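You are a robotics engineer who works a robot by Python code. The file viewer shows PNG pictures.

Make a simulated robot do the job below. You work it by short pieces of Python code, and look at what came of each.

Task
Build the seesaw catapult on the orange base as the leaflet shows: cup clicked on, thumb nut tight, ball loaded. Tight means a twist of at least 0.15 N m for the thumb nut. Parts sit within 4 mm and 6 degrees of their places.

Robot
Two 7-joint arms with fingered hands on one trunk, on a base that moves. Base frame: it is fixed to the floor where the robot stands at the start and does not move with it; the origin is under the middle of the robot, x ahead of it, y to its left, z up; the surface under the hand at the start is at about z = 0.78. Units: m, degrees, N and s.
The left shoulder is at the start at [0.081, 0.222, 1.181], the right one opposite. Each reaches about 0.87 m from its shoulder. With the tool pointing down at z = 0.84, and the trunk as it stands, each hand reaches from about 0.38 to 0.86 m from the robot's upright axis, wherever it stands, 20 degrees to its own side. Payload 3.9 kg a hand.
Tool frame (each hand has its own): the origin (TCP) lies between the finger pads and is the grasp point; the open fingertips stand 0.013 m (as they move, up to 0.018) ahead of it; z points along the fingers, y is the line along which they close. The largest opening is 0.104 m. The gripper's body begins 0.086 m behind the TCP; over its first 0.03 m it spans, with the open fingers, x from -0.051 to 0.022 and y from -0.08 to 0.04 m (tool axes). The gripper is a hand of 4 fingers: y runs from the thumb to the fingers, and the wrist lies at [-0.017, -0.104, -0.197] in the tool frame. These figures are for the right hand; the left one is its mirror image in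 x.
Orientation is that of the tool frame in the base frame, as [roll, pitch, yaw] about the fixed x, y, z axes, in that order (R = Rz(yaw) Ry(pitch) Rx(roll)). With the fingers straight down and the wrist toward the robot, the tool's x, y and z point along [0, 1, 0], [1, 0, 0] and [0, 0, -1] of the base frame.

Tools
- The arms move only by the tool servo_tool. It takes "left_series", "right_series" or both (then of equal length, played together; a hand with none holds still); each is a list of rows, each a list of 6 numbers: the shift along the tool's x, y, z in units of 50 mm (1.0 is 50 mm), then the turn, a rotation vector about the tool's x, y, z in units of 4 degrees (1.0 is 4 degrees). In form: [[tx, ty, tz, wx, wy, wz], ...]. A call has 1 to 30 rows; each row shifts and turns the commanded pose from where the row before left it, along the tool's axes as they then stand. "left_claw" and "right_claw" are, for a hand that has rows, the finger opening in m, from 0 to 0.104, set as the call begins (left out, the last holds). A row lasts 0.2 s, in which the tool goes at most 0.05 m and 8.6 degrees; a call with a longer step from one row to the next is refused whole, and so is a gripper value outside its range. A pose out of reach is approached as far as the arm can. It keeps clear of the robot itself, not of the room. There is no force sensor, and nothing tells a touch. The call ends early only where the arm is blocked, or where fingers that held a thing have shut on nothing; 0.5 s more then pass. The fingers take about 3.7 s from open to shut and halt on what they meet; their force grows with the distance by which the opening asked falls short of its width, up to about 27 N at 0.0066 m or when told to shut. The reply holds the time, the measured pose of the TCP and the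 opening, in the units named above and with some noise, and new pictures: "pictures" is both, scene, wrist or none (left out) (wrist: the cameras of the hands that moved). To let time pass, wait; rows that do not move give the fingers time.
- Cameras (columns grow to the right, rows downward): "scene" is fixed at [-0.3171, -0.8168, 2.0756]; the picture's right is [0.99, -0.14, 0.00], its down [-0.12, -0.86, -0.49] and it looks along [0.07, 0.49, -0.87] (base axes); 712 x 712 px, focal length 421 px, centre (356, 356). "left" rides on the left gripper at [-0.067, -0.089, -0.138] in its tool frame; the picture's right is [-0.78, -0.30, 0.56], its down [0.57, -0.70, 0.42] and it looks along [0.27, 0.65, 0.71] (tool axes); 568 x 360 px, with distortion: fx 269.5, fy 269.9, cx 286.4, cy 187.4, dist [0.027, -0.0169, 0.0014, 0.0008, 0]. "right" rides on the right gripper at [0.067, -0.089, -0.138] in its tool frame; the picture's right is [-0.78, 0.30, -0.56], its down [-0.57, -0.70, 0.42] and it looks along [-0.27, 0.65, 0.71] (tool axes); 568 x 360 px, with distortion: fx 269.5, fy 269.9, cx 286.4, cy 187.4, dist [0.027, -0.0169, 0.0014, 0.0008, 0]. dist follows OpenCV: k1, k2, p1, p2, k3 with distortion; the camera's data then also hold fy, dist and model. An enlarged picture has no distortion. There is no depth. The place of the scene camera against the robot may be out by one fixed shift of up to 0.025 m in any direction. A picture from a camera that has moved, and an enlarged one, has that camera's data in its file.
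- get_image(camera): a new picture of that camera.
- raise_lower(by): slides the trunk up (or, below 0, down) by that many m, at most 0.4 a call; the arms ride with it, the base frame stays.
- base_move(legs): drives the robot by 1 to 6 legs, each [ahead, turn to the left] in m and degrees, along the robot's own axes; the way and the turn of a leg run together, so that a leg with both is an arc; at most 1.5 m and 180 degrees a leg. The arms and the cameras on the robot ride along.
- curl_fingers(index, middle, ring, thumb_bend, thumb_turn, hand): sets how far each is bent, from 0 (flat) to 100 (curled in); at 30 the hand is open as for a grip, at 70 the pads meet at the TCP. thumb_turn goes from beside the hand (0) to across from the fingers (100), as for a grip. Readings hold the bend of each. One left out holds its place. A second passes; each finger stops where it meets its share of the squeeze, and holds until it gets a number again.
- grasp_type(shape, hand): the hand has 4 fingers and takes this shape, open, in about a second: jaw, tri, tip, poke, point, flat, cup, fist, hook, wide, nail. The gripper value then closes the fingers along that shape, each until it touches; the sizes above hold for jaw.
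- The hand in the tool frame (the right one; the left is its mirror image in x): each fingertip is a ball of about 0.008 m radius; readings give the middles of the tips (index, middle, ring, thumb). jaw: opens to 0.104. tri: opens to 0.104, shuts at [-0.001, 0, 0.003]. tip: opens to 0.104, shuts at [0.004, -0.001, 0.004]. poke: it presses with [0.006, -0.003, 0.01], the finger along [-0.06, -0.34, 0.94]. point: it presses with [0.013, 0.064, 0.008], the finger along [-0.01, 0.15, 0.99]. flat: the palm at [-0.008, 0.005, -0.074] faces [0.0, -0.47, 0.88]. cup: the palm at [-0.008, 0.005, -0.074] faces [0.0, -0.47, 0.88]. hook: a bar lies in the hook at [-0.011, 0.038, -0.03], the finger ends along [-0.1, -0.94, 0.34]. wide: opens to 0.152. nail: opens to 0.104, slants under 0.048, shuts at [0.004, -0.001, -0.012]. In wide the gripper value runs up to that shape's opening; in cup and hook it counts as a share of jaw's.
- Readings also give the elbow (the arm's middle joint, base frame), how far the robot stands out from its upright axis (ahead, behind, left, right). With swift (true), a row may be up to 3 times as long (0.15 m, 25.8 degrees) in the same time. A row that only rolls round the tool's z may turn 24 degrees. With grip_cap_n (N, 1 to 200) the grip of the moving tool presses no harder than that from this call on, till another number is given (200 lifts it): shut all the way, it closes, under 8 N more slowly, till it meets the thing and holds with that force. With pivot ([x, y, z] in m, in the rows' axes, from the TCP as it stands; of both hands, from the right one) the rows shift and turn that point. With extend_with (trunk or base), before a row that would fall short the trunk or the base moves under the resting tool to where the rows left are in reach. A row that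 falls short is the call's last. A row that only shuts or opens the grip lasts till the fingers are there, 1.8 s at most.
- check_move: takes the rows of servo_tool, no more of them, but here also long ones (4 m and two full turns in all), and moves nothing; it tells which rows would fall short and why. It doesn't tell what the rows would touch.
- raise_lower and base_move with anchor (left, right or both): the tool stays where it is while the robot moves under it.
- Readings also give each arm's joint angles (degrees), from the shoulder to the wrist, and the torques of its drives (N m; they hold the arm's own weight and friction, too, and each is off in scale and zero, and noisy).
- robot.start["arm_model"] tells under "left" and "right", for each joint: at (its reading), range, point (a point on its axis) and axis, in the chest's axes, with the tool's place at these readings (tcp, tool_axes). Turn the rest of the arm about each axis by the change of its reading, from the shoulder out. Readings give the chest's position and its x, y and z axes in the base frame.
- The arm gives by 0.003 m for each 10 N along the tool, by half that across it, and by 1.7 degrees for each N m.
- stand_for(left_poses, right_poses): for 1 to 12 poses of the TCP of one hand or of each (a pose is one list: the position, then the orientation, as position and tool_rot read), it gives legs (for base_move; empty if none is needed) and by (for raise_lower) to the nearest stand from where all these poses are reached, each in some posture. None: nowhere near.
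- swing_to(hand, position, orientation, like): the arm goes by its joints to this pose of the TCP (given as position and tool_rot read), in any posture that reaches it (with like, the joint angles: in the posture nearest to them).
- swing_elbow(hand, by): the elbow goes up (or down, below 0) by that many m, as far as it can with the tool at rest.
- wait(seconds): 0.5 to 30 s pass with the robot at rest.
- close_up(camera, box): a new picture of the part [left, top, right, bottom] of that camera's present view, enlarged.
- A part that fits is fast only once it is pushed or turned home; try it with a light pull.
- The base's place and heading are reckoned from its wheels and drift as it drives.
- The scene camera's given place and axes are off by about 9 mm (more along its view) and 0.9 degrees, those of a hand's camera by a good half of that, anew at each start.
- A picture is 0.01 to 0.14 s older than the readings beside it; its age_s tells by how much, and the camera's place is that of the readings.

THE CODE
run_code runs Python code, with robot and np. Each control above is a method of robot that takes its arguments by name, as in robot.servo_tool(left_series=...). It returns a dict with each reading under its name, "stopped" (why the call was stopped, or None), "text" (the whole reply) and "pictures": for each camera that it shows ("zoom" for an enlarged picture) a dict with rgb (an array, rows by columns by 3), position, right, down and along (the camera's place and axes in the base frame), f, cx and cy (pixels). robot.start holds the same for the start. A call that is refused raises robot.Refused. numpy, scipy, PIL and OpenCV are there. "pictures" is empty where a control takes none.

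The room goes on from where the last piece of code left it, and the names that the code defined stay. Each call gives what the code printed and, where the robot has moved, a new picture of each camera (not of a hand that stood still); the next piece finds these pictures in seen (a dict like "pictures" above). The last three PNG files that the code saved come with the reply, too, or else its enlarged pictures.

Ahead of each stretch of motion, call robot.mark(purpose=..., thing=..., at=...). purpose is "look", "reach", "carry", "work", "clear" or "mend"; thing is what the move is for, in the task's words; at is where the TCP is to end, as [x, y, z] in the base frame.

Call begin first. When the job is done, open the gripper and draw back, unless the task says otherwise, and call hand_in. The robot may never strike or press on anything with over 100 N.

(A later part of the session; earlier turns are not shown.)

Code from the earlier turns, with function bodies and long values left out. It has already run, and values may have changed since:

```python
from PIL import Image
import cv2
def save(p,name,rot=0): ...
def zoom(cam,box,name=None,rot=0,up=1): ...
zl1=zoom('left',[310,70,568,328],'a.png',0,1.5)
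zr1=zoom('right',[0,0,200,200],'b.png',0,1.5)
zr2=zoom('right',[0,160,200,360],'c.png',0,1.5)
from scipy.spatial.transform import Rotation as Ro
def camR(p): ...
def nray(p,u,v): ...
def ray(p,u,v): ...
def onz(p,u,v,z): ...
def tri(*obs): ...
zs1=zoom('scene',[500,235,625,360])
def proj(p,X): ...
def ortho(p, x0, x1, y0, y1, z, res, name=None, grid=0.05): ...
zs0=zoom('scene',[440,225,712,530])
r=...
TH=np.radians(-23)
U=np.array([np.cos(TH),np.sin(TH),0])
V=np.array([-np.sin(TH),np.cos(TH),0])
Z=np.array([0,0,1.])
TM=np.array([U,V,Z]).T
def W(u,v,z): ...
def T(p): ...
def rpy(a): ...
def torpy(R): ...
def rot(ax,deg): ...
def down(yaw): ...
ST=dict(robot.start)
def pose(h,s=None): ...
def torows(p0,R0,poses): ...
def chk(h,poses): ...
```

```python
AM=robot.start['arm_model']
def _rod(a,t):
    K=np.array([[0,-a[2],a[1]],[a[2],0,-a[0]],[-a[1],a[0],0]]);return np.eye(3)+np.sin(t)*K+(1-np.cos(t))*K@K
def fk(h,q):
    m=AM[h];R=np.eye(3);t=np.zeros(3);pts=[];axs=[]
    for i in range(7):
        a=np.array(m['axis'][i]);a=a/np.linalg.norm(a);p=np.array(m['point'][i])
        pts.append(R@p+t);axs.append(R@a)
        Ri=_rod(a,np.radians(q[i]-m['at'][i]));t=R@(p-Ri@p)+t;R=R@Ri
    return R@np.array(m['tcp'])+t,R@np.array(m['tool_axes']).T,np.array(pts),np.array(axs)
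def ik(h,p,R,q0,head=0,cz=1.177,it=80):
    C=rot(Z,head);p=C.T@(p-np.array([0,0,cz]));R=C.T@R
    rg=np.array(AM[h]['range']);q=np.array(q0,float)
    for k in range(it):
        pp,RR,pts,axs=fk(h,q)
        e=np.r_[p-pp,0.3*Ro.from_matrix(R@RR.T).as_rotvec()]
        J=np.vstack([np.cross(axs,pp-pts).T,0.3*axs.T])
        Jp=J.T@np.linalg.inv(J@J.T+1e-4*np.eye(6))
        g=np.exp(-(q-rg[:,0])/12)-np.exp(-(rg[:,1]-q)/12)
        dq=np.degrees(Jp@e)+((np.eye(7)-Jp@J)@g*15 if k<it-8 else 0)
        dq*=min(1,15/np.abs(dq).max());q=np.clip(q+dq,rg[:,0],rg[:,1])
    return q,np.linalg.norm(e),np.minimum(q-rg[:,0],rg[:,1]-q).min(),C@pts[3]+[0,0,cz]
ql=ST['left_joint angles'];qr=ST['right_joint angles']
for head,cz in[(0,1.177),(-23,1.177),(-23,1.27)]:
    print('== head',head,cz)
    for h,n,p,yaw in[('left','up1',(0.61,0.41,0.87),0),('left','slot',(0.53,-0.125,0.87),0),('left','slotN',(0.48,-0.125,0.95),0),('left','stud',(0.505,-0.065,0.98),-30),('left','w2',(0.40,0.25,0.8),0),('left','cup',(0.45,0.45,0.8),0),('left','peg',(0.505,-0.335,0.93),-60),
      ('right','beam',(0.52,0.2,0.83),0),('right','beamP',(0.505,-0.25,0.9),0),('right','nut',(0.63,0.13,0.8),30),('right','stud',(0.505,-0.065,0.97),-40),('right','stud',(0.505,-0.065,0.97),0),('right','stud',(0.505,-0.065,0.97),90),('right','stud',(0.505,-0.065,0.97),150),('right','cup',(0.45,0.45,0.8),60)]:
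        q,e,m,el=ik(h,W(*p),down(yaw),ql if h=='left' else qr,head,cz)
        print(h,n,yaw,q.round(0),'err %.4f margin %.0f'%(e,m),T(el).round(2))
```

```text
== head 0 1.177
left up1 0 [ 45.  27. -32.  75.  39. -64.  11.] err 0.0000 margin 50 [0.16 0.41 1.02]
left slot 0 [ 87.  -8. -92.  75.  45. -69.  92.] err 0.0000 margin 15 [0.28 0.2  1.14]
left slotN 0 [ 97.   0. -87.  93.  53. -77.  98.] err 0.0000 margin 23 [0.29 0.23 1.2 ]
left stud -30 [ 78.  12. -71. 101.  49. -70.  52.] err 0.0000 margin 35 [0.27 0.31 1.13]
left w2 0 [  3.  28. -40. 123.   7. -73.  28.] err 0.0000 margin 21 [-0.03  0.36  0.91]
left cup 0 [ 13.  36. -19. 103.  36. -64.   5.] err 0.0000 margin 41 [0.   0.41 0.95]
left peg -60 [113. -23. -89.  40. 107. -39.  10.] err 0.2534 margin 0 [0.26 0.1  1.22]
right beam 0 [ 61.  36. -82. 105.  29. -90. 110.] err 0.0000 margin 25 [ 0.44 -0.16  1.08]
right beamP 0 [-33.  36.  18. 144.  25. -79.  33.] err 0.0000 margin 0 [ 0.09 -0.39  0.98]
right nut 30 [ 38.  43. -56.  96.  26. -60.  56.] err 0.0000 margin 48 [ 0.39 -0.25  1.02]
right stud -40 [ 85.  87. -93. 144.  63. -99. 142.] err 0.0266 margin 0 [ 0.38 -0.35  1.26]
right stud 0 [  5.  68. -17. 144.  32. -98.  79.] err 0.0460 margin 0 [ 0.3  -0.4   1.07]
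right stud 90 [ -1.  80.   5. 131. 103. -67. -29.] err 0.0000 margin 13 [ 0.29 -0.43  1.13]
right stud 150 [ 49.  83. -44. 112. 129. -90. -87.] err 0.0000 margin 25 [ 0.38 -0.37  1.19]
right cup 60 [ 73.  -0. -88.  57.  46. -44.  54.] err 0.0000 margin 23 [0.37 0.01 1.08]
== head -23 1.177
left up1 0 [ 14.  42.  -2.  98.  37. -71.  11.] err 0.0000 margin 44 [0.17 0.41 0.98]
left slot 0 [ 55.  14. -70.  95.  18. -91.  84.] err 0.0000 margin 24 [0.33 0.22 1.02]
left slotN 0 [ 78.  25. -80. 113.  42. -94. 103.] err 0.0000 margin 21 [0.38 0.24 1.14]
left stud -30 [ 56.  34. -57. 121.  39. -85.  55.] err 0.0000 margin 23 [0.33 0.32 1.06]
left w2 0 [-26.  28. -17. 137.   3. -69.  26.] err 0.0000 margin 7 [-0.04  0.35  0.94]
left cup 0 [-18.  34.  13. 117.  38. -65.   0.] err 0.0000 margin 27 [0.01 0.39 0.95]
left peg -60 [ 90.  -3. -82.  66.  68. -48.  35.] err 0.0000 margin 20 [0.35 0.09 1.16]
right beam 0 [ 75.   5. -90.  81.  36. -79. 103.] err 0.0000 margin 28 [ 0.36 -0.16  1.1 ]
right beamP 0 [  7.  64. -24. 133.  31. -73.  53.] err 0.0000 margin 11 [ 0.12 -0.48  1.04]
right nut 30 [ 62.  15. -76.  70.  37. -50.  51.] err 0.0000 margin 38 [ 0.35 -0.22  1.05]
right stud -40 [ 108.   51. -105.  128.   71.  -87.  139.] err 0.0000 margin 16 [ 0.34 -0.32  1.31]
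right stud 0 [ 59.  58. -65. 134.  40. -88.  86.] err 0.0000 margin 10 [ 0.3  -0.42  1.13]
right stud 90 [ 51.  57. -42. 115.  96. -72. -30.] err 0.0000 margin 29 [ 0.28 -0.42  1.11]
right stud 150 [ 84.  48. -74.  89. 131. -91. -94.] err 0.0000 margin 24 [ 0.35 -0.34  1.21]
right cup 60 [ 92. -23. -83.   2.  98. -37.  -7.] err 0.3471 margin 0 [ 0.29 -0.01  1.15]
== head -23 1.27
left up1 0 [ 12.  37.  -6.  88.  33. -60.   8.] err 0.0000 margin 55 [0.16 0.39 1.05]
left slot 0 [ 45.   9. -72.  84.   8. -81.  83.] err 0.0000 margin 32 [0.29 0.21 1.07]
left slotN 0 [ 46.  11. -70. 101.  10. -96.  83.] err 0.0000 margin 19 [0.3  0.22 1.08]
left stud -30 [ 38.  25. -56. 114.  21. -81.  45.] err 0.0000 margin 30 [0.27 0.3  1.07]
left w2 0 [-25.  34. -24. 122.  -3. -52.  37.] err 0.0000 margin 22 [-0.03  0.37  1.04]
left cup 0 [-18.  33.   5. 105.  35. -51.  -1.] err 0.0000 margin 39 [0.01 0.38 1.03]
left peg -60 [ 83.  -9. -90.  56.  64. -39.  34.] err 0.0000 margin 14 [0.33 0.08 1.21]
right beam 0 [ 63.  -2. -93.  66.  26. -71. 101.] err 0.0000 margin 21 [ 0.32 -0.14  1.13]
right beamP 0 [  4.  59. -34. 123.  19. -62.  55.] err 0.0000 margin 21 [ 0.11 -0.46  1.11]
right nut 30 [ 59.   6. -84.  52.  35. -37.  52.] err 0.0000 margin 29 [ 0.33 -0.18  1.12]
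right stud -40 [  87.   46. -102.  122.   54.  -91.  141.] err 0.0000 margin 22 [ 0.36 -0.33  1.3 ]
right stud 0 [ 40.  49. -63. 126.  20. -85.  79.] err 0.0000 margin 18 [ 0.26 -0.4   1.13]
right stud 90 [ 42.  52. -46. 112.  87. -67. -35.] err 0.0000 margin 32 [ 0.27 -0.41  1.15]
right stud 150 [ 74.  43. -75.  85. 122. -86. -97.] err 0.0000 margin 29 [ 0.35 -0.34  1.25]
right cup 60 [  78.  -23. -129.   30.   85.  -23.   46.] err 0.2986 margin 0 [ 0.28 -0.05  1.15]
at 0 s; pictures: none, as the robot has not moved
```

```python
import time,pickle
def pano(cam,n=4,F=1080):
    # stitch enlarged tiles to one undistorted picture
    Wd,Ht=int(568*F/269.5),int(360*F/269.5);cx,cy=286.4*F/269.5,187.4*F/269.5
    acc=np.zeros((Ht,Wd,3),'float32');ws=np.zeros((Ht,Wd),'float32')
    w,h=568/n,360/n
    for i in range(n):
        for j in range(n):
            b=[max(0,i*w-5),max(0,j*h-3),min(568,(i+1)*w+5),min(360,(j+1)*h+3)]
            z=robot.close_up(camera=cam,box=[int(x) for x in b])['pictures']['zoom']
            s=F/z['f'];A=np.array([[s,0,cx-s*(z['cx']-0.5)],[0,s,cy-s*(z['cy']-0.5)]])
            hh,ww=z['rgb'].shape[:2]
            wt=np.minimum.outer(np.minimum(np.arange(hh),np.arange(hh)[::-1]),np.minimum(np.arange(ww),np.arange(ww)[::-1])).clip(0,30).astype('float32')
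            wt=cv2.warpAffine(wt,A,(Wd,Ht));acc+=cv2.warpAffine(z['rgb'].astype('float32'),A,(Wd,Ht),flags=cv2.INTER_CUBIC,borderMode=cv2.BORDER_REPLICATE)*wt[...,None];ws+=wt
            if DBG: print(b,z['f'],z['cx'],z['cy'],z['rgb'].shape,z['along'])
    p={k:z[k] for k in('position','right','down','along')};p.update(f=F,cx=cx,cy=cy,rgb=(acc/np.maximum(ws,1e-3)[...,None]).clip(0,255).astype('uint8'),cam=cam)
    p['st']={k:v for k,v in ST.items() if k not in('pictures','arm_model')}
    return p
DBG=True
t=time.time();PV={};PV['L0']=pano('left');print(time.time()-t)
DBG=False
PV['R0']=pano('right')
save(PV['L0'],'a.png');save(PV['R0'],'b.png')
```

```text
[0, 0, 147.0, 93.0] 1015.1 1087.2 710.2 (357, 568, 3) [ 0.6492  0.2647 -0.7132]
[0, 87.0, 147.0, 183.0] 1005.2 1074.7 374.0 (357, 568, 3) [ 0.6492  0.2647 -0.7132]
[0, 177.0, 147.0, 273.0] 1008.8 1075.7 40.2 (357, 568, 3) [ 0.6492  0.2647 -0.7132]
[0, 267.0, 147.0, 360] 1032.8 1096.6 -300.2 (357, 568, 3) [ 0.6492  0.2647 -0.7132]
[137.0, 0, 289.0, 93.0] 1013.6 558.3 704.6 (357, 568, 3) [ 0.6492  0.2647 -0.7132]
[137.0, 87.0, 289.0, 183.0] 1007.0 556.6 373.8 (357, 568, 3) [ 0.6492  0.2647 -0.7132]
[137.0, 177.0, 289.0, 273.0] 1007.9 557.0 38.9 (357, 568, 3) [ 0.6492  0.2647 -0.7132]
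[137.0, 267.0, 289.0, 360] 1014.7 558.3 -290.6 (357, 568, 3) [ 0.6492  0.2647 -0.7132]
[279.0, 0, 431.0, 93.0] 1014.7 28.0 705.0 (357, 568, 3) [ 0.6492  0.2647 -0.7132]
[279.0, 87.0, 431.0, 183.0] 1007.0 29.7 373.8 (357, 568, 3) [ 0.6492  0.2647 -0.7132]
[279.0, 177.0, 431.0, 273.0] 1007.9 29.4 38.9 (357, 568, 3) [ 0.6492  0.2647 -0.7132]
[279.0, 267.0, 431.0, 360] 1016.4 27.7 -291.2 (357, 568, 3) [ 0.6492  0.2647 -0.7132]
[421.0, 0, 568, 93.0] 1023.3 -502.5 712.5 (357, 568, 3) [ 0.6492  0.2647 -0.7132]
[421.0, 87.0, 568, 183.0] 1010.6 -489.2 374.1 (357, 568, 3) [ 0.6492  0.2647 -0.7132]
[421.0, 177.0, 568, 273.0] 1011.5 -488.5 40.0 (357, 568, 3) [ 0.6492  0.2647 -0.7132]
[421.0, 267.0, 568, 360] 1041.1 -512.3 -302.1 (357, 568, 3) [ 0.6492  0.2647 -0.7132]
13.09387755393982
at 0 s; pictures: none, as the robot has not moved
```

View /workdir/runs/start0/a.png

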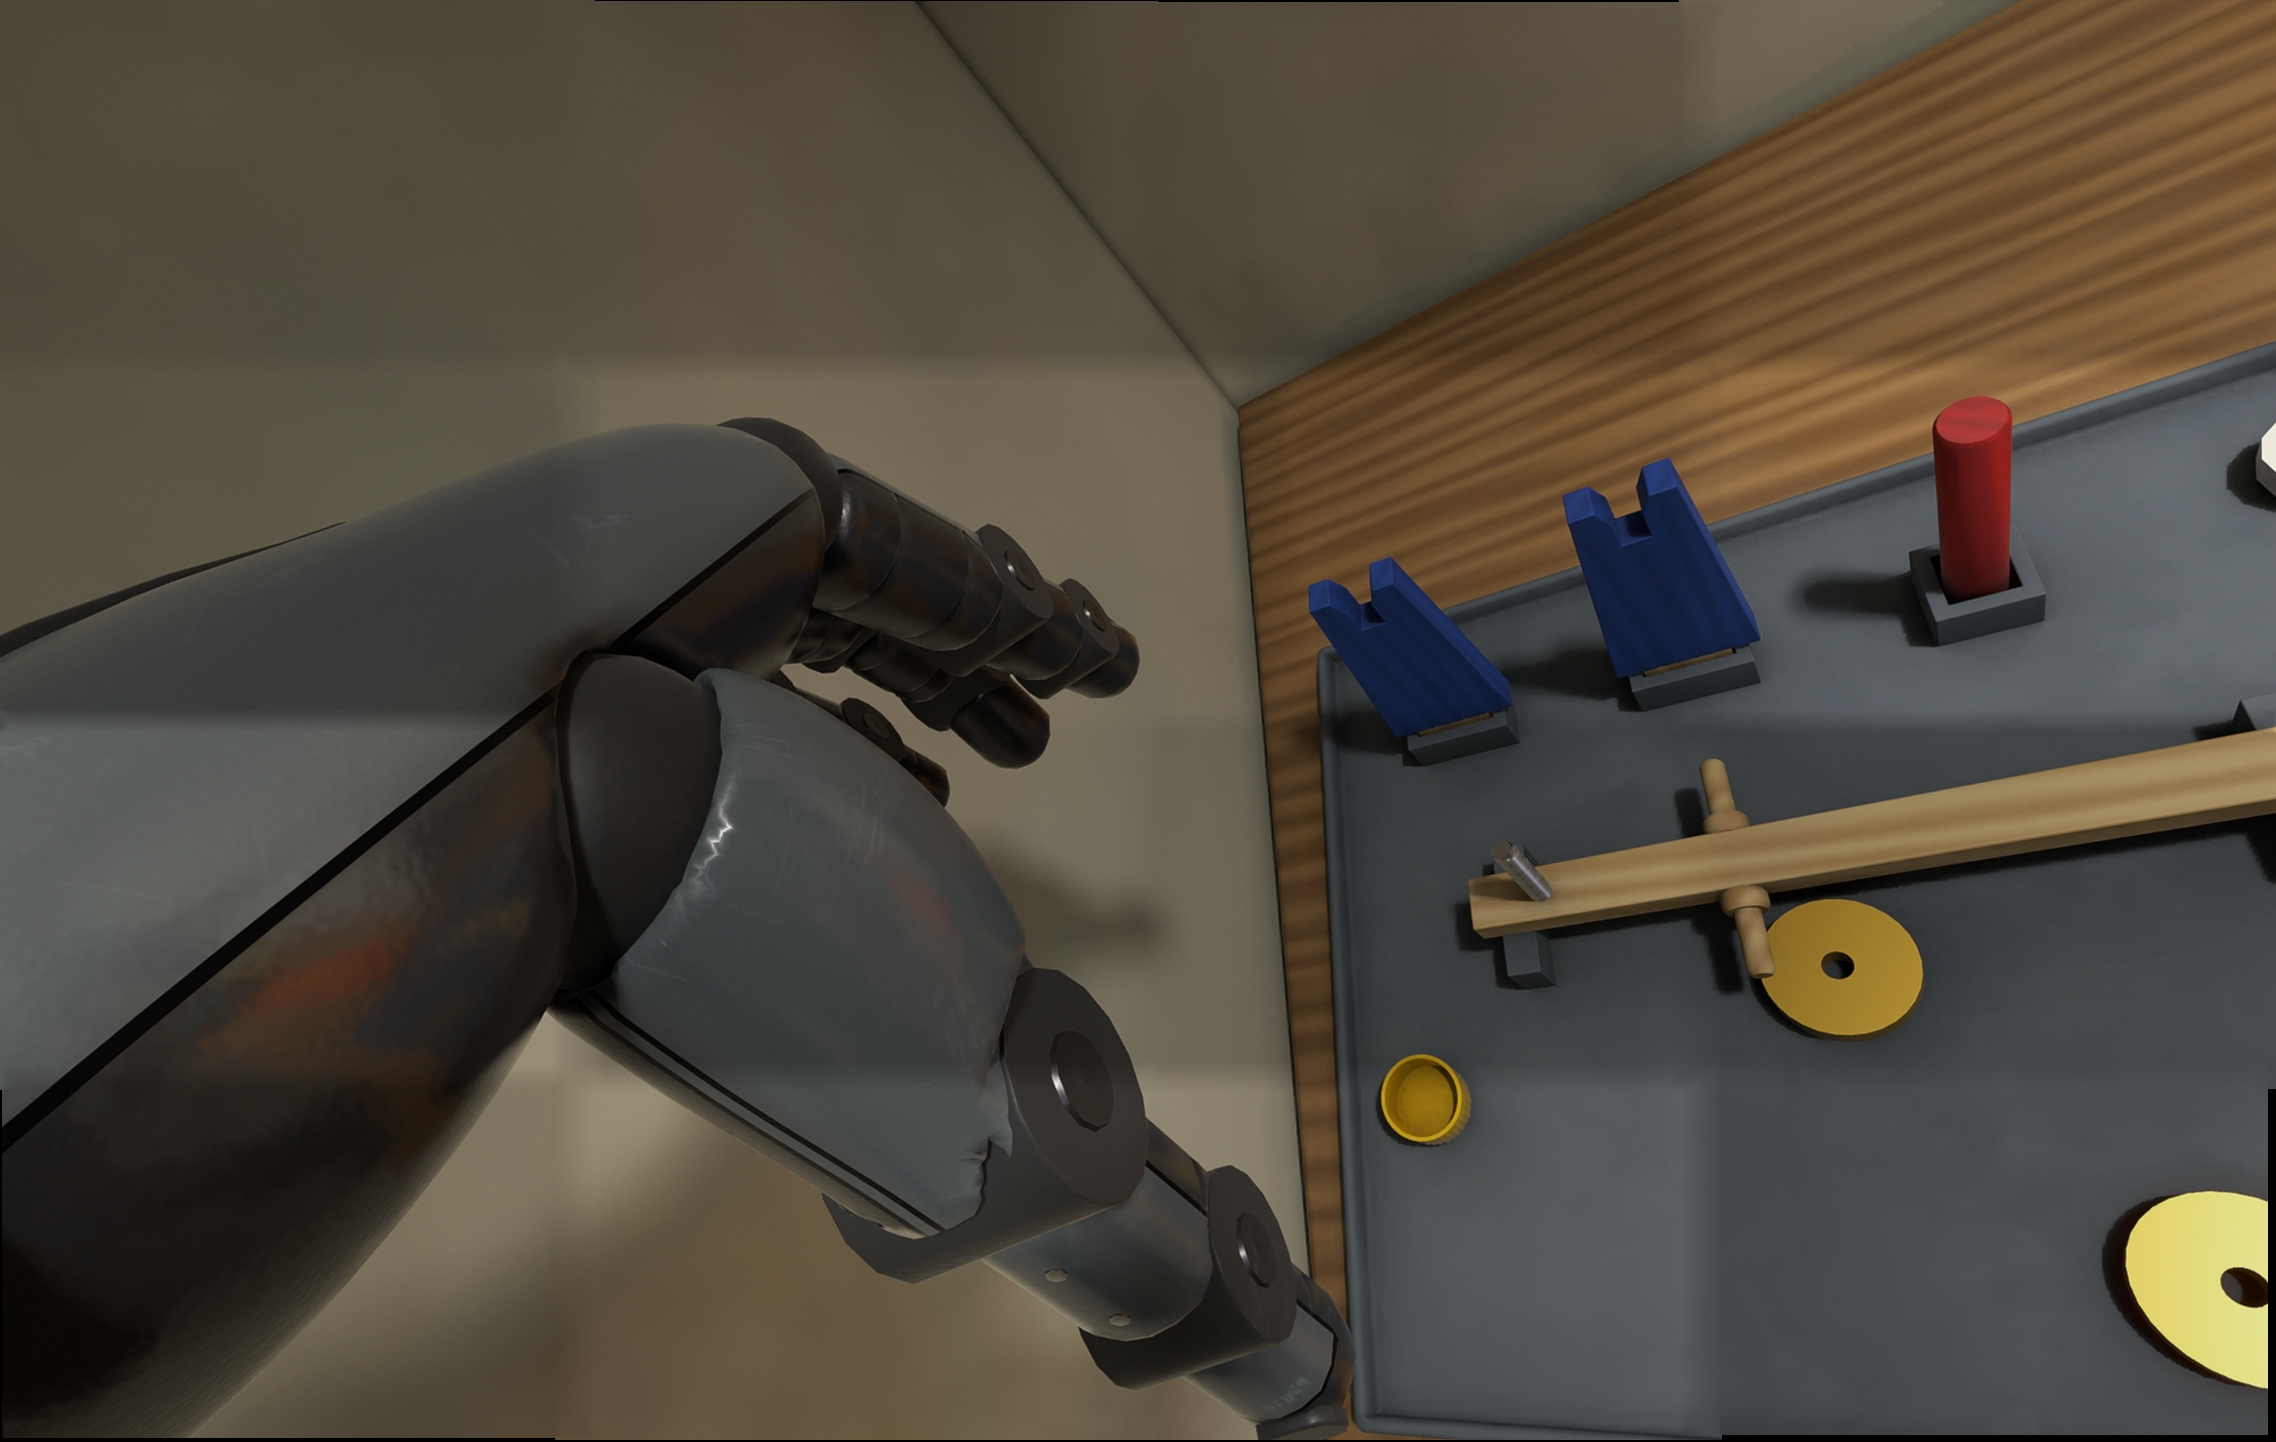

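```python
PV['S0']=zoom('scene',[505,238,623,356]);PV['S0']['cam']='scene'
def upd(r,show=True):
    for k,v in r.items():
        if k not in('pictures','text'): ST[k]=v
    if r.get('stopped'): print('STOPPED',r['stopped'])
    if show: print(r['text'])
    return r
robot.mark(purpose='reach',thing='blue upright (face the table)',at=[0.576,-0.04,1.06])
r=upd(robot.base_move(legs=[[0,-23]]))
PV['L1']=pano('left');PV['R1']=pano('right')
def show(p,name,box=None,s=None,marks=None):
    im=p['rgb'].astype('uint8')
    if box is None: box=[0,0,im.shape[1],im.shape[0]]
    im=Image.fromarray(im).crop(box)
    if s is None: s=1138/max(im.size)
    im=im.resize((int(im.width*s),int(im.height*s)),Image.BICUBIC);im.save(name)
show(PV['L1'],'a.png');show(PV['R1'],'b.png')
```

```text
time: 2.0
left_position: [0.5761, -0.0418, 1.0595]
left_tool_rot: [-180.0, 0.0, 66.9]
left_opening: 0.1038
left_shape: jaw
left_bend: [30.0, 30.0, 30.0, 30.0, 98.0]
left_fingertips: [[-0.0121, 0.0588, 0.0033], [0.0114, 0.0599, 0.0041], [0.0352, 0.0605, 0.0006], [-0.0001, -0.0597, 0.001]]
left_joint angles: [33.5, 24.7, -11.5, 125.5, 21.8, -114.5, 32.8]
left_joint torques: [12.38, 3.95, 4.74, 4.4, -0.76, 0.64, 0.06]
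left_elbow: [0.3656, 0.1899, 0.9763]
right_position: [0.3542, -0.4914, 1.1185]
right_tool_rot: [179.9, 0.0, 66.9]
right_opening: 0.1039
right_shape: jaw
right_bend: [30.0, 30.0, 30.0, 30.0, 98.0]
right_fingertips: [[0.012, 0.0591, 0.0019], [-0.01, 0.0597, 0.0039], [-0.0351, 0.0606, -0.0005], [0.0002, -0.0602, 0.0013]]
right_joint angles: [22.0, 80.4, 2.2, 129.0, 71.8, -87.0, 44.1]
right_joint torques: [8.9, 10.3, 6.91, -0.31, -1.18, 0.41, 0.05]
right_elbow: [-0.0537, -0.5227, 1.1503]
trunk travel left (down, up): [-0.63, 0.31]
robot x, y, heading: [0.0, -0.0035, -23.2]
stands out: [0.623, 0.239, 0.389, 0.577]
chest position: [-0.0002, -0.001, 1.1768]
chest axes: [[0.9197, -0.3927, 0.0], [0.3927, 0.9197, 0.0006], [-0.0002, -0.0005, 1.0]]
at 2 s; pictures: scene, right, left, a.png, b.png
```

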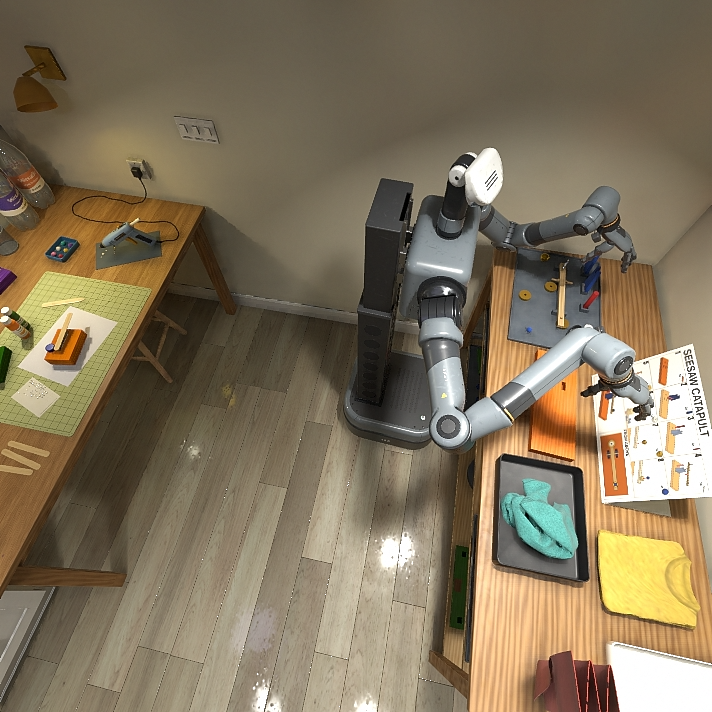

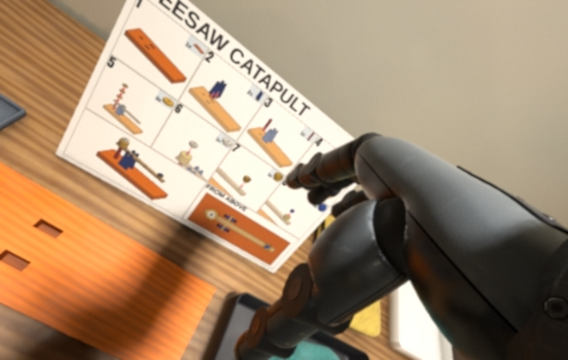

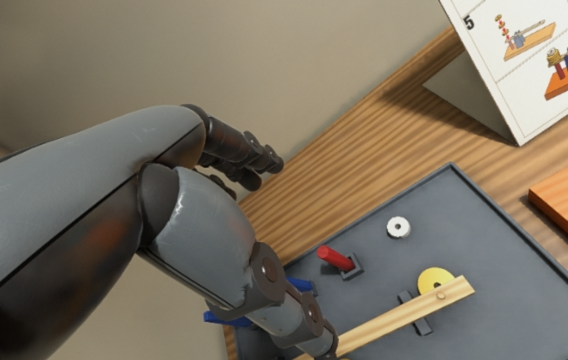

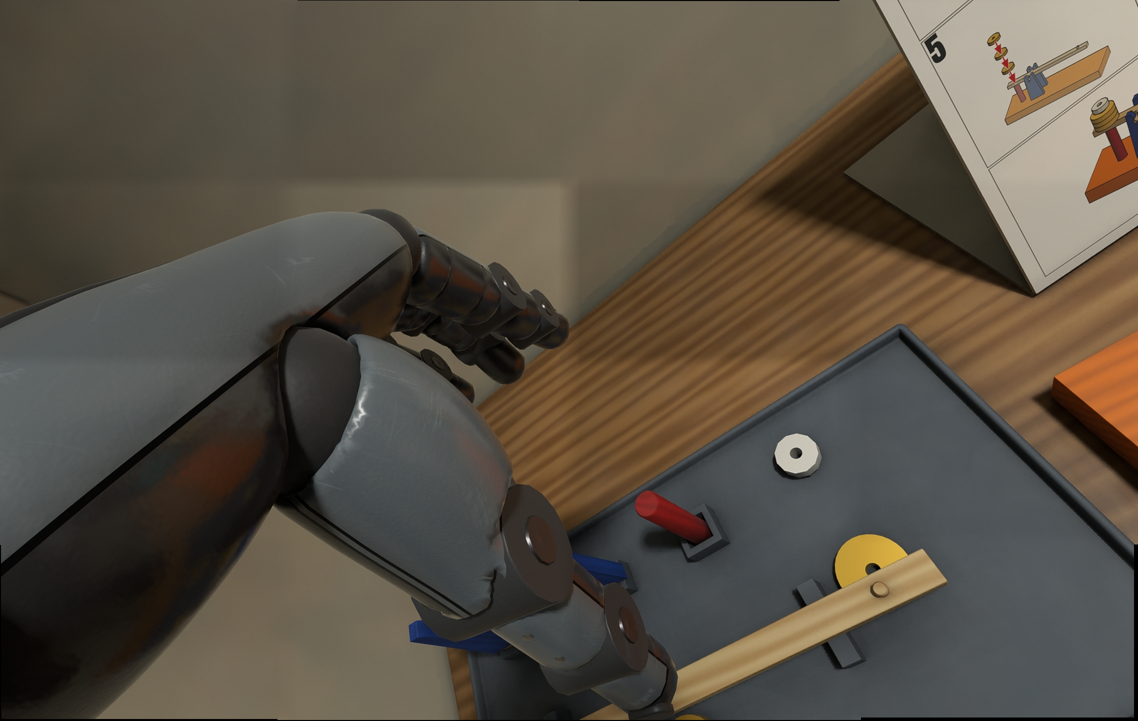

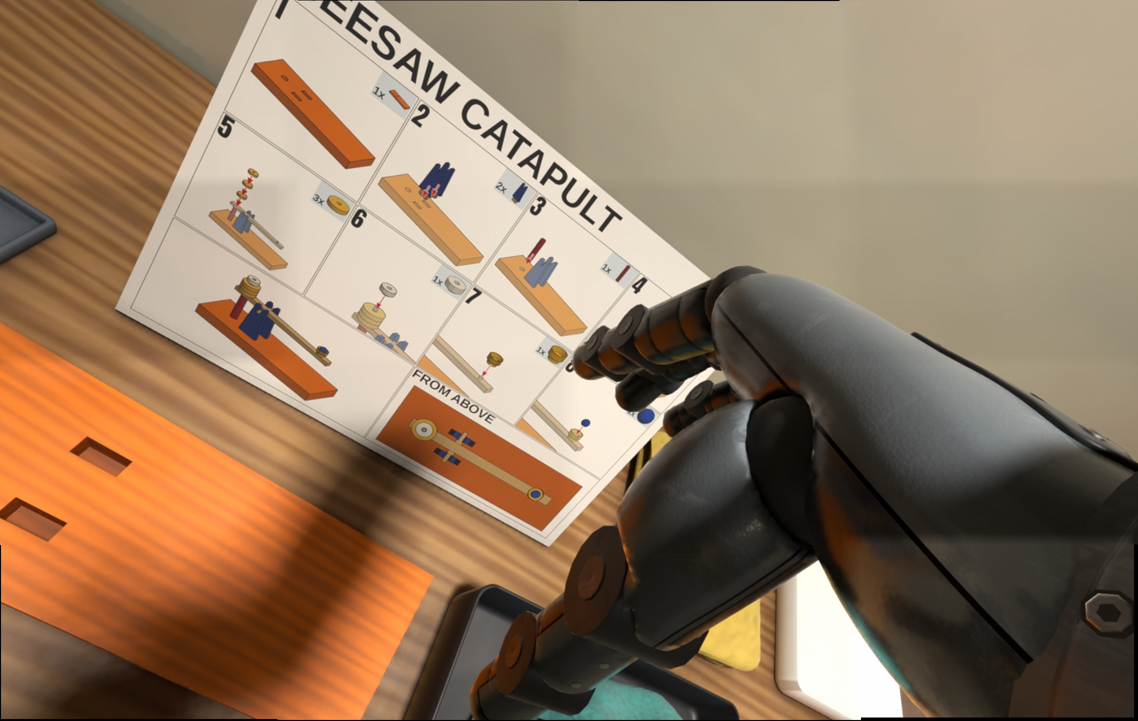

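```python
PV['S1']=zoom('scene',[505,238,623,356]);PV['S1']['cam']='scene'
CMD={h:pose(h) for h in('left','right')}
def dense(p0,R0,wps,v,w,blend):
    P=[np.array(p0)]+[np.array(x[0]) for x in wps];Rs=[R0]+[x[1] for x in wps];vs=[x[2] if len(x)>2 else v for x in wps]
    rv=[Ro.from_matrix(Rs[i+1]@Rs[i].T).as_rotvec() for i in range(len(wps))]
    L=[max(np.linalg.norm(P[i+1]-P[i]),np.linalg.norm(rv[i])*0.1,1e-6) for i in range(len(wps))]
    n=len(wps);b=[0]+[min(blend,0.5*L[i],0.5*L[i+1]) for i in range(n-1)]+[0]
    out=[];tt=[]
    def add(f):
        p=P[0]+sum(f[i]*(P[i+1]-P[i]) for i in range(n));R=Rs[0]
        for i in range(n): R=Ro.from_rotvec(rv[i]*f[i]).as_matrix()@R
        out.append((p,R));tt.append(sum(f[i]*max(np.linalg.norm(P[i+1]-P[i])/vs[i],np.degrees(np.linalg.norm(rv[i]))/w,1e-3) for i in range(n)))
    for i in range(n):
        for s in np.linspace(b[i]/L[i],1-b[i+1]/L[i],8):
            f=np.zeros(n);f[:i]=1;f[i]=s;add(f)
        if i<n-1 and b[i+1]>0:
            for s in np.linspace(0,1,14)[1:-1]:
                f=np.zeros(n);f[:i]=1;f[i]=1-b[i+1]/L[i]*(1-s)**2;f[i+1]=b[i+1]/L[i+1]*s*s;add(f)
    return out,np.array(tt)+np.arange(len(tt))*1e-9
def sample(out,tt,N,ease):
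    s=np.linspace(0,N,2001);e=min(ease,N/2);vel=np.minimum(1,np.minimum(s,N-s)/max(e,1e-6));c=np.cumsum(vel);c=c/c[-1]*tt[-1]
    res=[]
    for k in range(1,N+1):
        t=np.interp(k,s,c);x=np.interp(t,tt,np.arange(len(tt)));i=min(int(x),len(tt)-2);f=x-i
        (pa,Ra),(pb,Rb)=out[i],out[i+1]
        res.append((pa+f*(pb-pa),Ro.from_rotvec(Ro.from_matrix(Rb@Ra.T).as_rotvec()*f).as_matrix()@Ra))
    res[-1]=out[-1];return res
LOG=[]
def brief(h):
    p,R=pose(h);pc,Rc=CMD[h]
    print(h,'t',ST['time'],'T',T(p),'meas-cmd mm',(T(p-pc)*1000).round(1),'deg',T(np.degrees(Ro.from_matrix(R@Rc.T).as_rotvec())).round(2),'open',ST[h+'_opening'],'q',ST[h+'_joint angles'],'elbow',T(ST[h+'_elbow']).round(3),'cz',ST['chest position'][2])
    print('   tips',ST[h+'_fingertips'],'tq',ST[h+'_joint torques'])
def play(ps,dry=False,quiet=False,**kw):
    args={h+'_series':torows(*CMD[h],ps[h]) for h in ps}
    if dry:
        print(len(list(ps.values())[0]),'rows',robot.check_move(**args)['text']);return
    r=upd(robot.servo_tool(**args,**kw),False)
    extra=[l for l in r['text'].split('\n') if l.split(':')[0] not in robot.start]
    if extra: print(extra)
    for h in ps:
        CMD[h]=ps[h][-1]
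        if not quiet: brief(h)
    LOG.append(({h:CMD[h] for h in CMD},{k:v for k,v in ST.items() if k not in('pictures','arm_model','text')}))
    return r
def go(left=None,right=None,v=0.04,w=7,blend=0.04,ease=1.5,N=None,hold=0,**kw):
    D={h:dense(*CMD[h],x,v,w,blend) for h,x in(('left',left),('right',right)) if x is not None}
    if N is None: N=int(np.ceil(max(d[1][-1] for d in D.values())+ease*0.9))
    ps={h:sample(*D[h],N,ease) for h in D}
    for h in ps: ps[h]+= [ps[h][-1]]*hold
    return play(ps,**kw)
RW=down(65)@rot([1,0,0],-30);print(T(RW[:,2]))
go(left=[(W(0.605,0.315,0.985),down(0))],right=[(W(0.52,-0.39,0.93),RW)],dry=True)
```

```text
[ 0.2113  0.4532 -0.866 ]
12 rows every row is in reach
left fingertips at the last pose, as now bent (base frame): [[0.73, 0.021, 0.982], [0.739, 0.041, 0.981], [0.749, 0.063, 0.985], [0.625, 0.078, 0.984]]
right fingertips at the last pose, as now bent (base frame): [[0.358, -0.518, 0.956], [0.374, -0.535, 0.956], [0.389, -0.554, 0.959], [0.288, -0.597, 0.898]]
at 2 s; pictures: scene, 089_zoom.png
```

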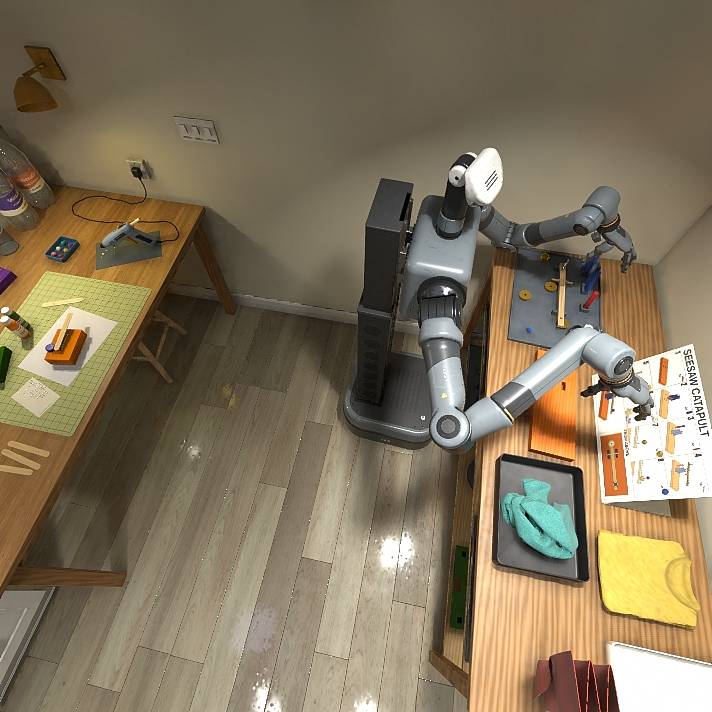

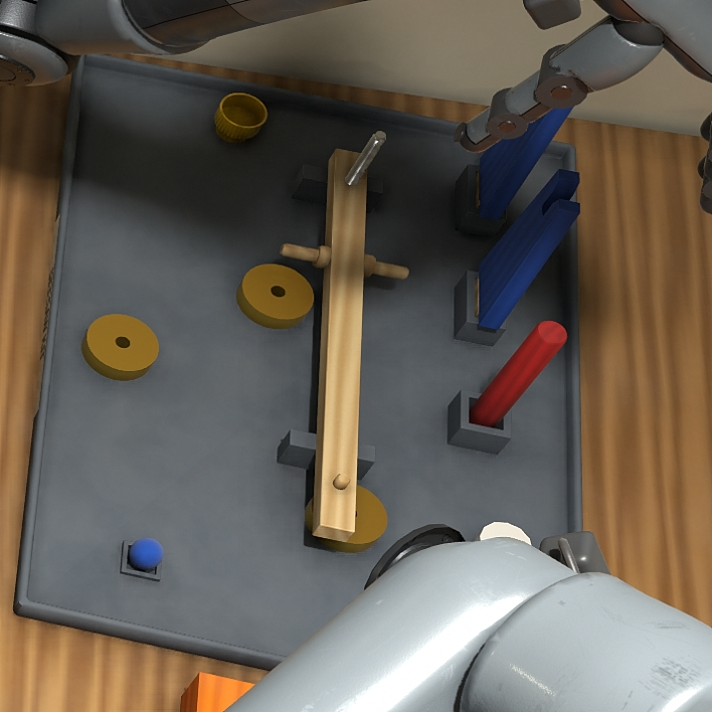

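```python
def mark(pu,th,p): robot.mark(purpose=pu,thing=th,at=[round(float(x),4) for x in p])
mark('reach','first blue upright',W(0.605,0.315,0.965))
upd(robot.grasp_type(shape='tri',hand='left'),False)
go(left=[(W(0.605,0.315,0.965),down(0))],right=[(W(0.52,-0.39,0.93),RW)],left_claw=0.045,right_claw=0.05)
def snap(n,cams='LR',sbox=None):
    for c in cams:
        PV[c+n]=pano({'L':'left','R':'right'}[c]);PV[c+n]['cmd']=dict(CMD);PV[c+n]['li']=len(LOG)-1;show(PV[c+n],c+'.png')
    if sbox is not None:
        PV['S'+n]=zoom('scene',sbox,'S.png',0,1.5);PV['S'+n]['cam']='scene'
SB=[515,315,633,433];STR=[505,238,623,356]
snap('2','LR',SB)
```

```text
["left joints allow a turn about the tool's z of: [190.0, -180.0]", "right joints allow a turn about the tool's z of: [210.0, -120.0]"]
left t 5.7 T [0.6055 0.3152 0.9651] meas-cmd mm [0.5 0.2 0.1] deg [ 0.   0.1 -0.1] open 0.0437 q [22.5, 30.8, -0.9, 110.1, 26.5, -92.3, 16.7] elbow [0.213 0.361 0.96 ] cz 1.1768
   tips [[-0.0103, 0.0297, 0.0045], [0.0112, 0.0305, 0.0041], [0.0302, -0.0071, -0.055], [0.0001, -0.0332, 0.0032]] tq [12.51, 7.3, 5.39, 7.28, -0.92, 0.78, 0.14]
right t 5.7 T [ 0.5213 -0.3904  0.928 ] meas-cmd mm [ 1.3 -0.4 -2. ] deg [0.22 0.01 0.1 ] open 0.0493 q [7.1, 49.0, 19.5, 88.7, 109.8, -87.2, -66.4] elbow [ 0.128 -0.444  0.999] cz 1.1768
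   tips [[0.01, 0.0319, 0.004], [-0.01, 0.0325, 0.0043], [-0.0317, 0.0329, 0.0015], [-0.0001, -0.0332, 0.0039]] tq [9.47, 13.84, 5.18, 5.59, 0.56, 0.26, 0.19]
at 6 s; pictures: scene, right, left, L.png, R.png, S.png
```

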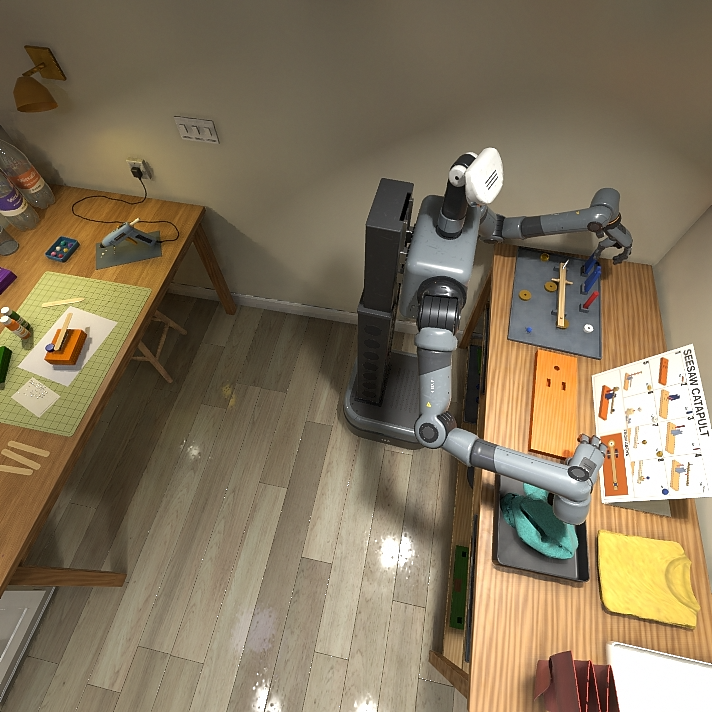

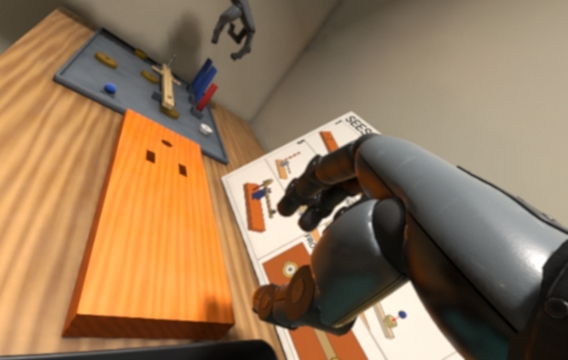

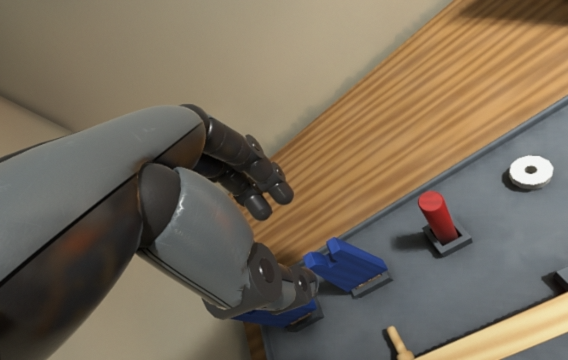

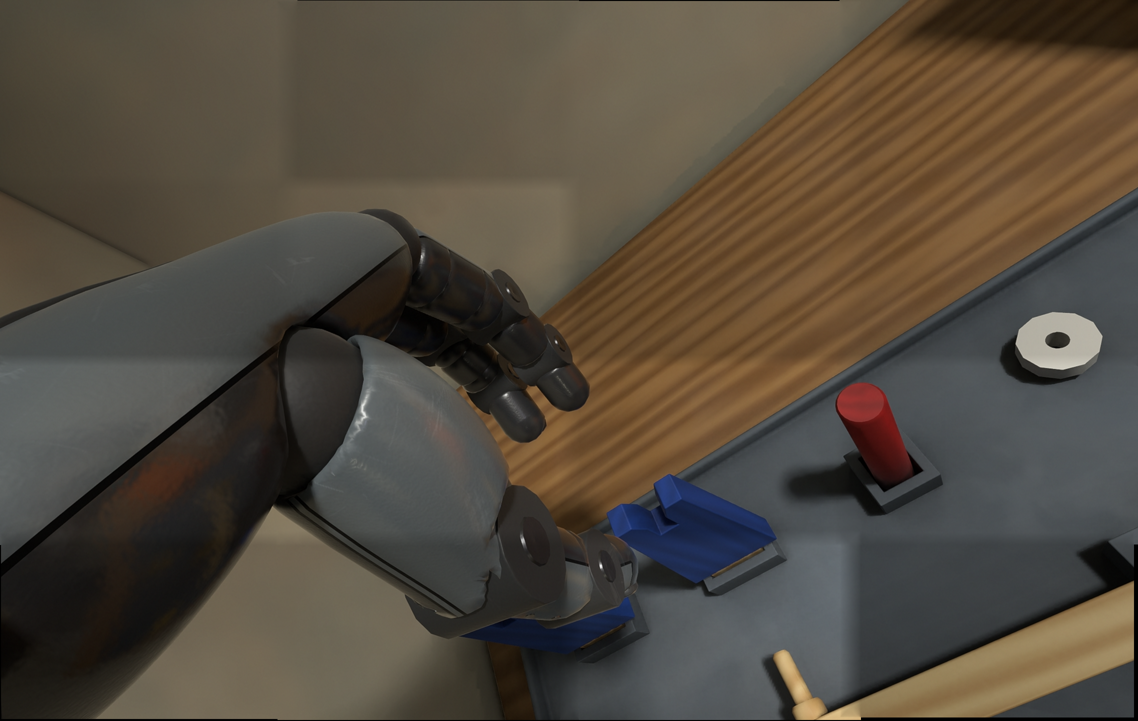

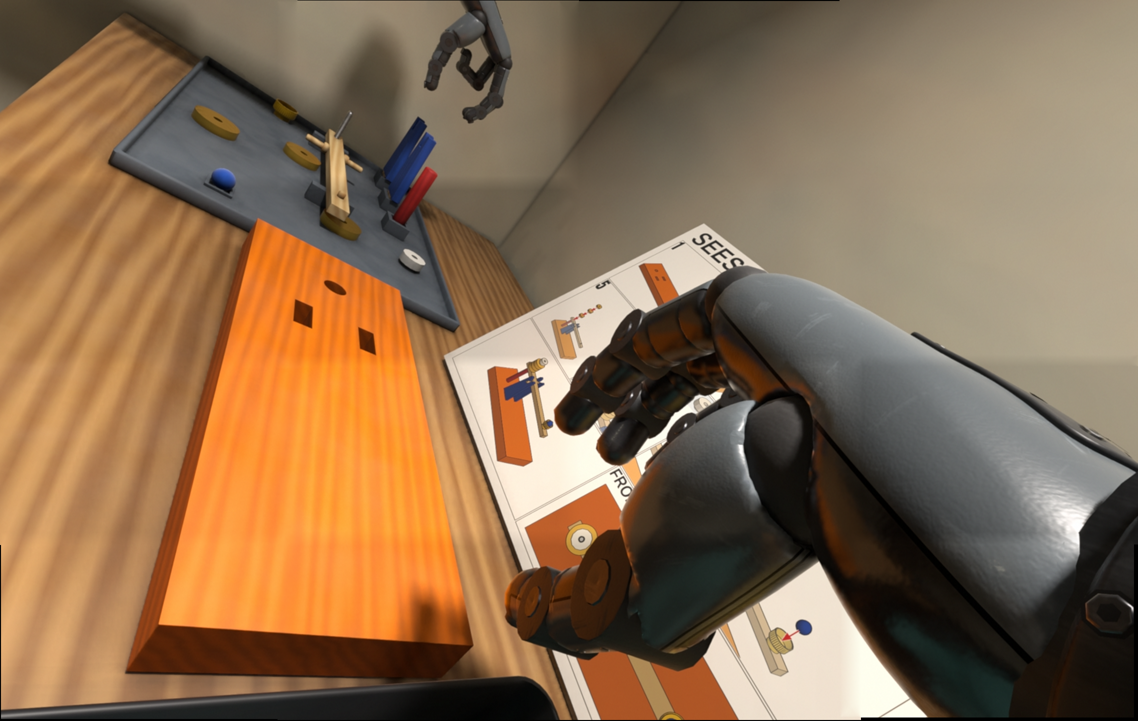

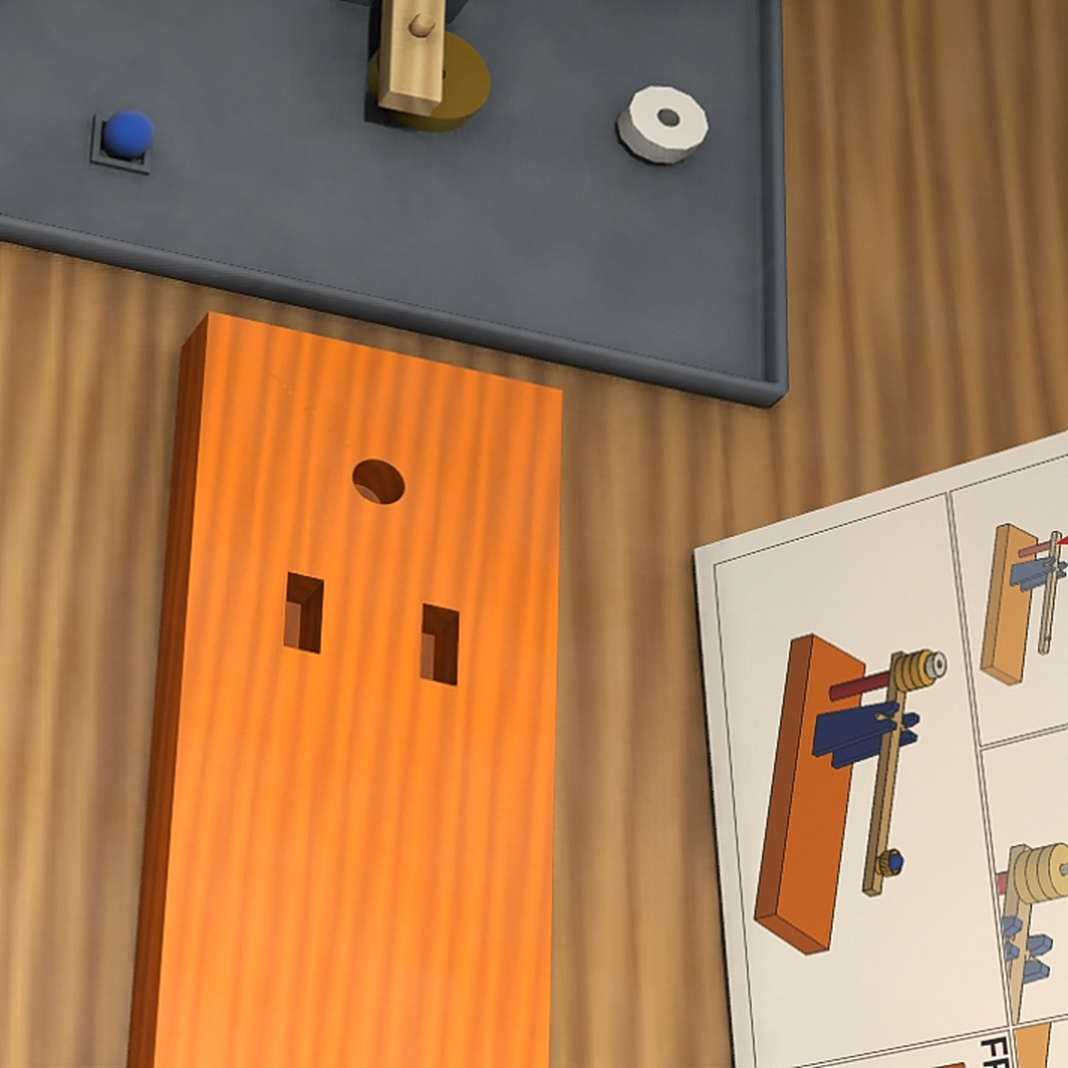

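```python
PV['S2t']=zoom('scene',STR);PV['S2t']['cam']='scene'
PV['S2b']=zoom('scene',[505,355,623,473]);PV['S2b']['cam']='scene'
show(PV['L2'],'a.png',[1180,720,1900,1440],2)
show(PV['R2'],'b.png',[340,180,940,780],2)
show(PV['L0'],'c.png',[1290,380,2070,1160],1.5)
```

```text
at 6 s; pictures: a.png, b.png, c.png
```

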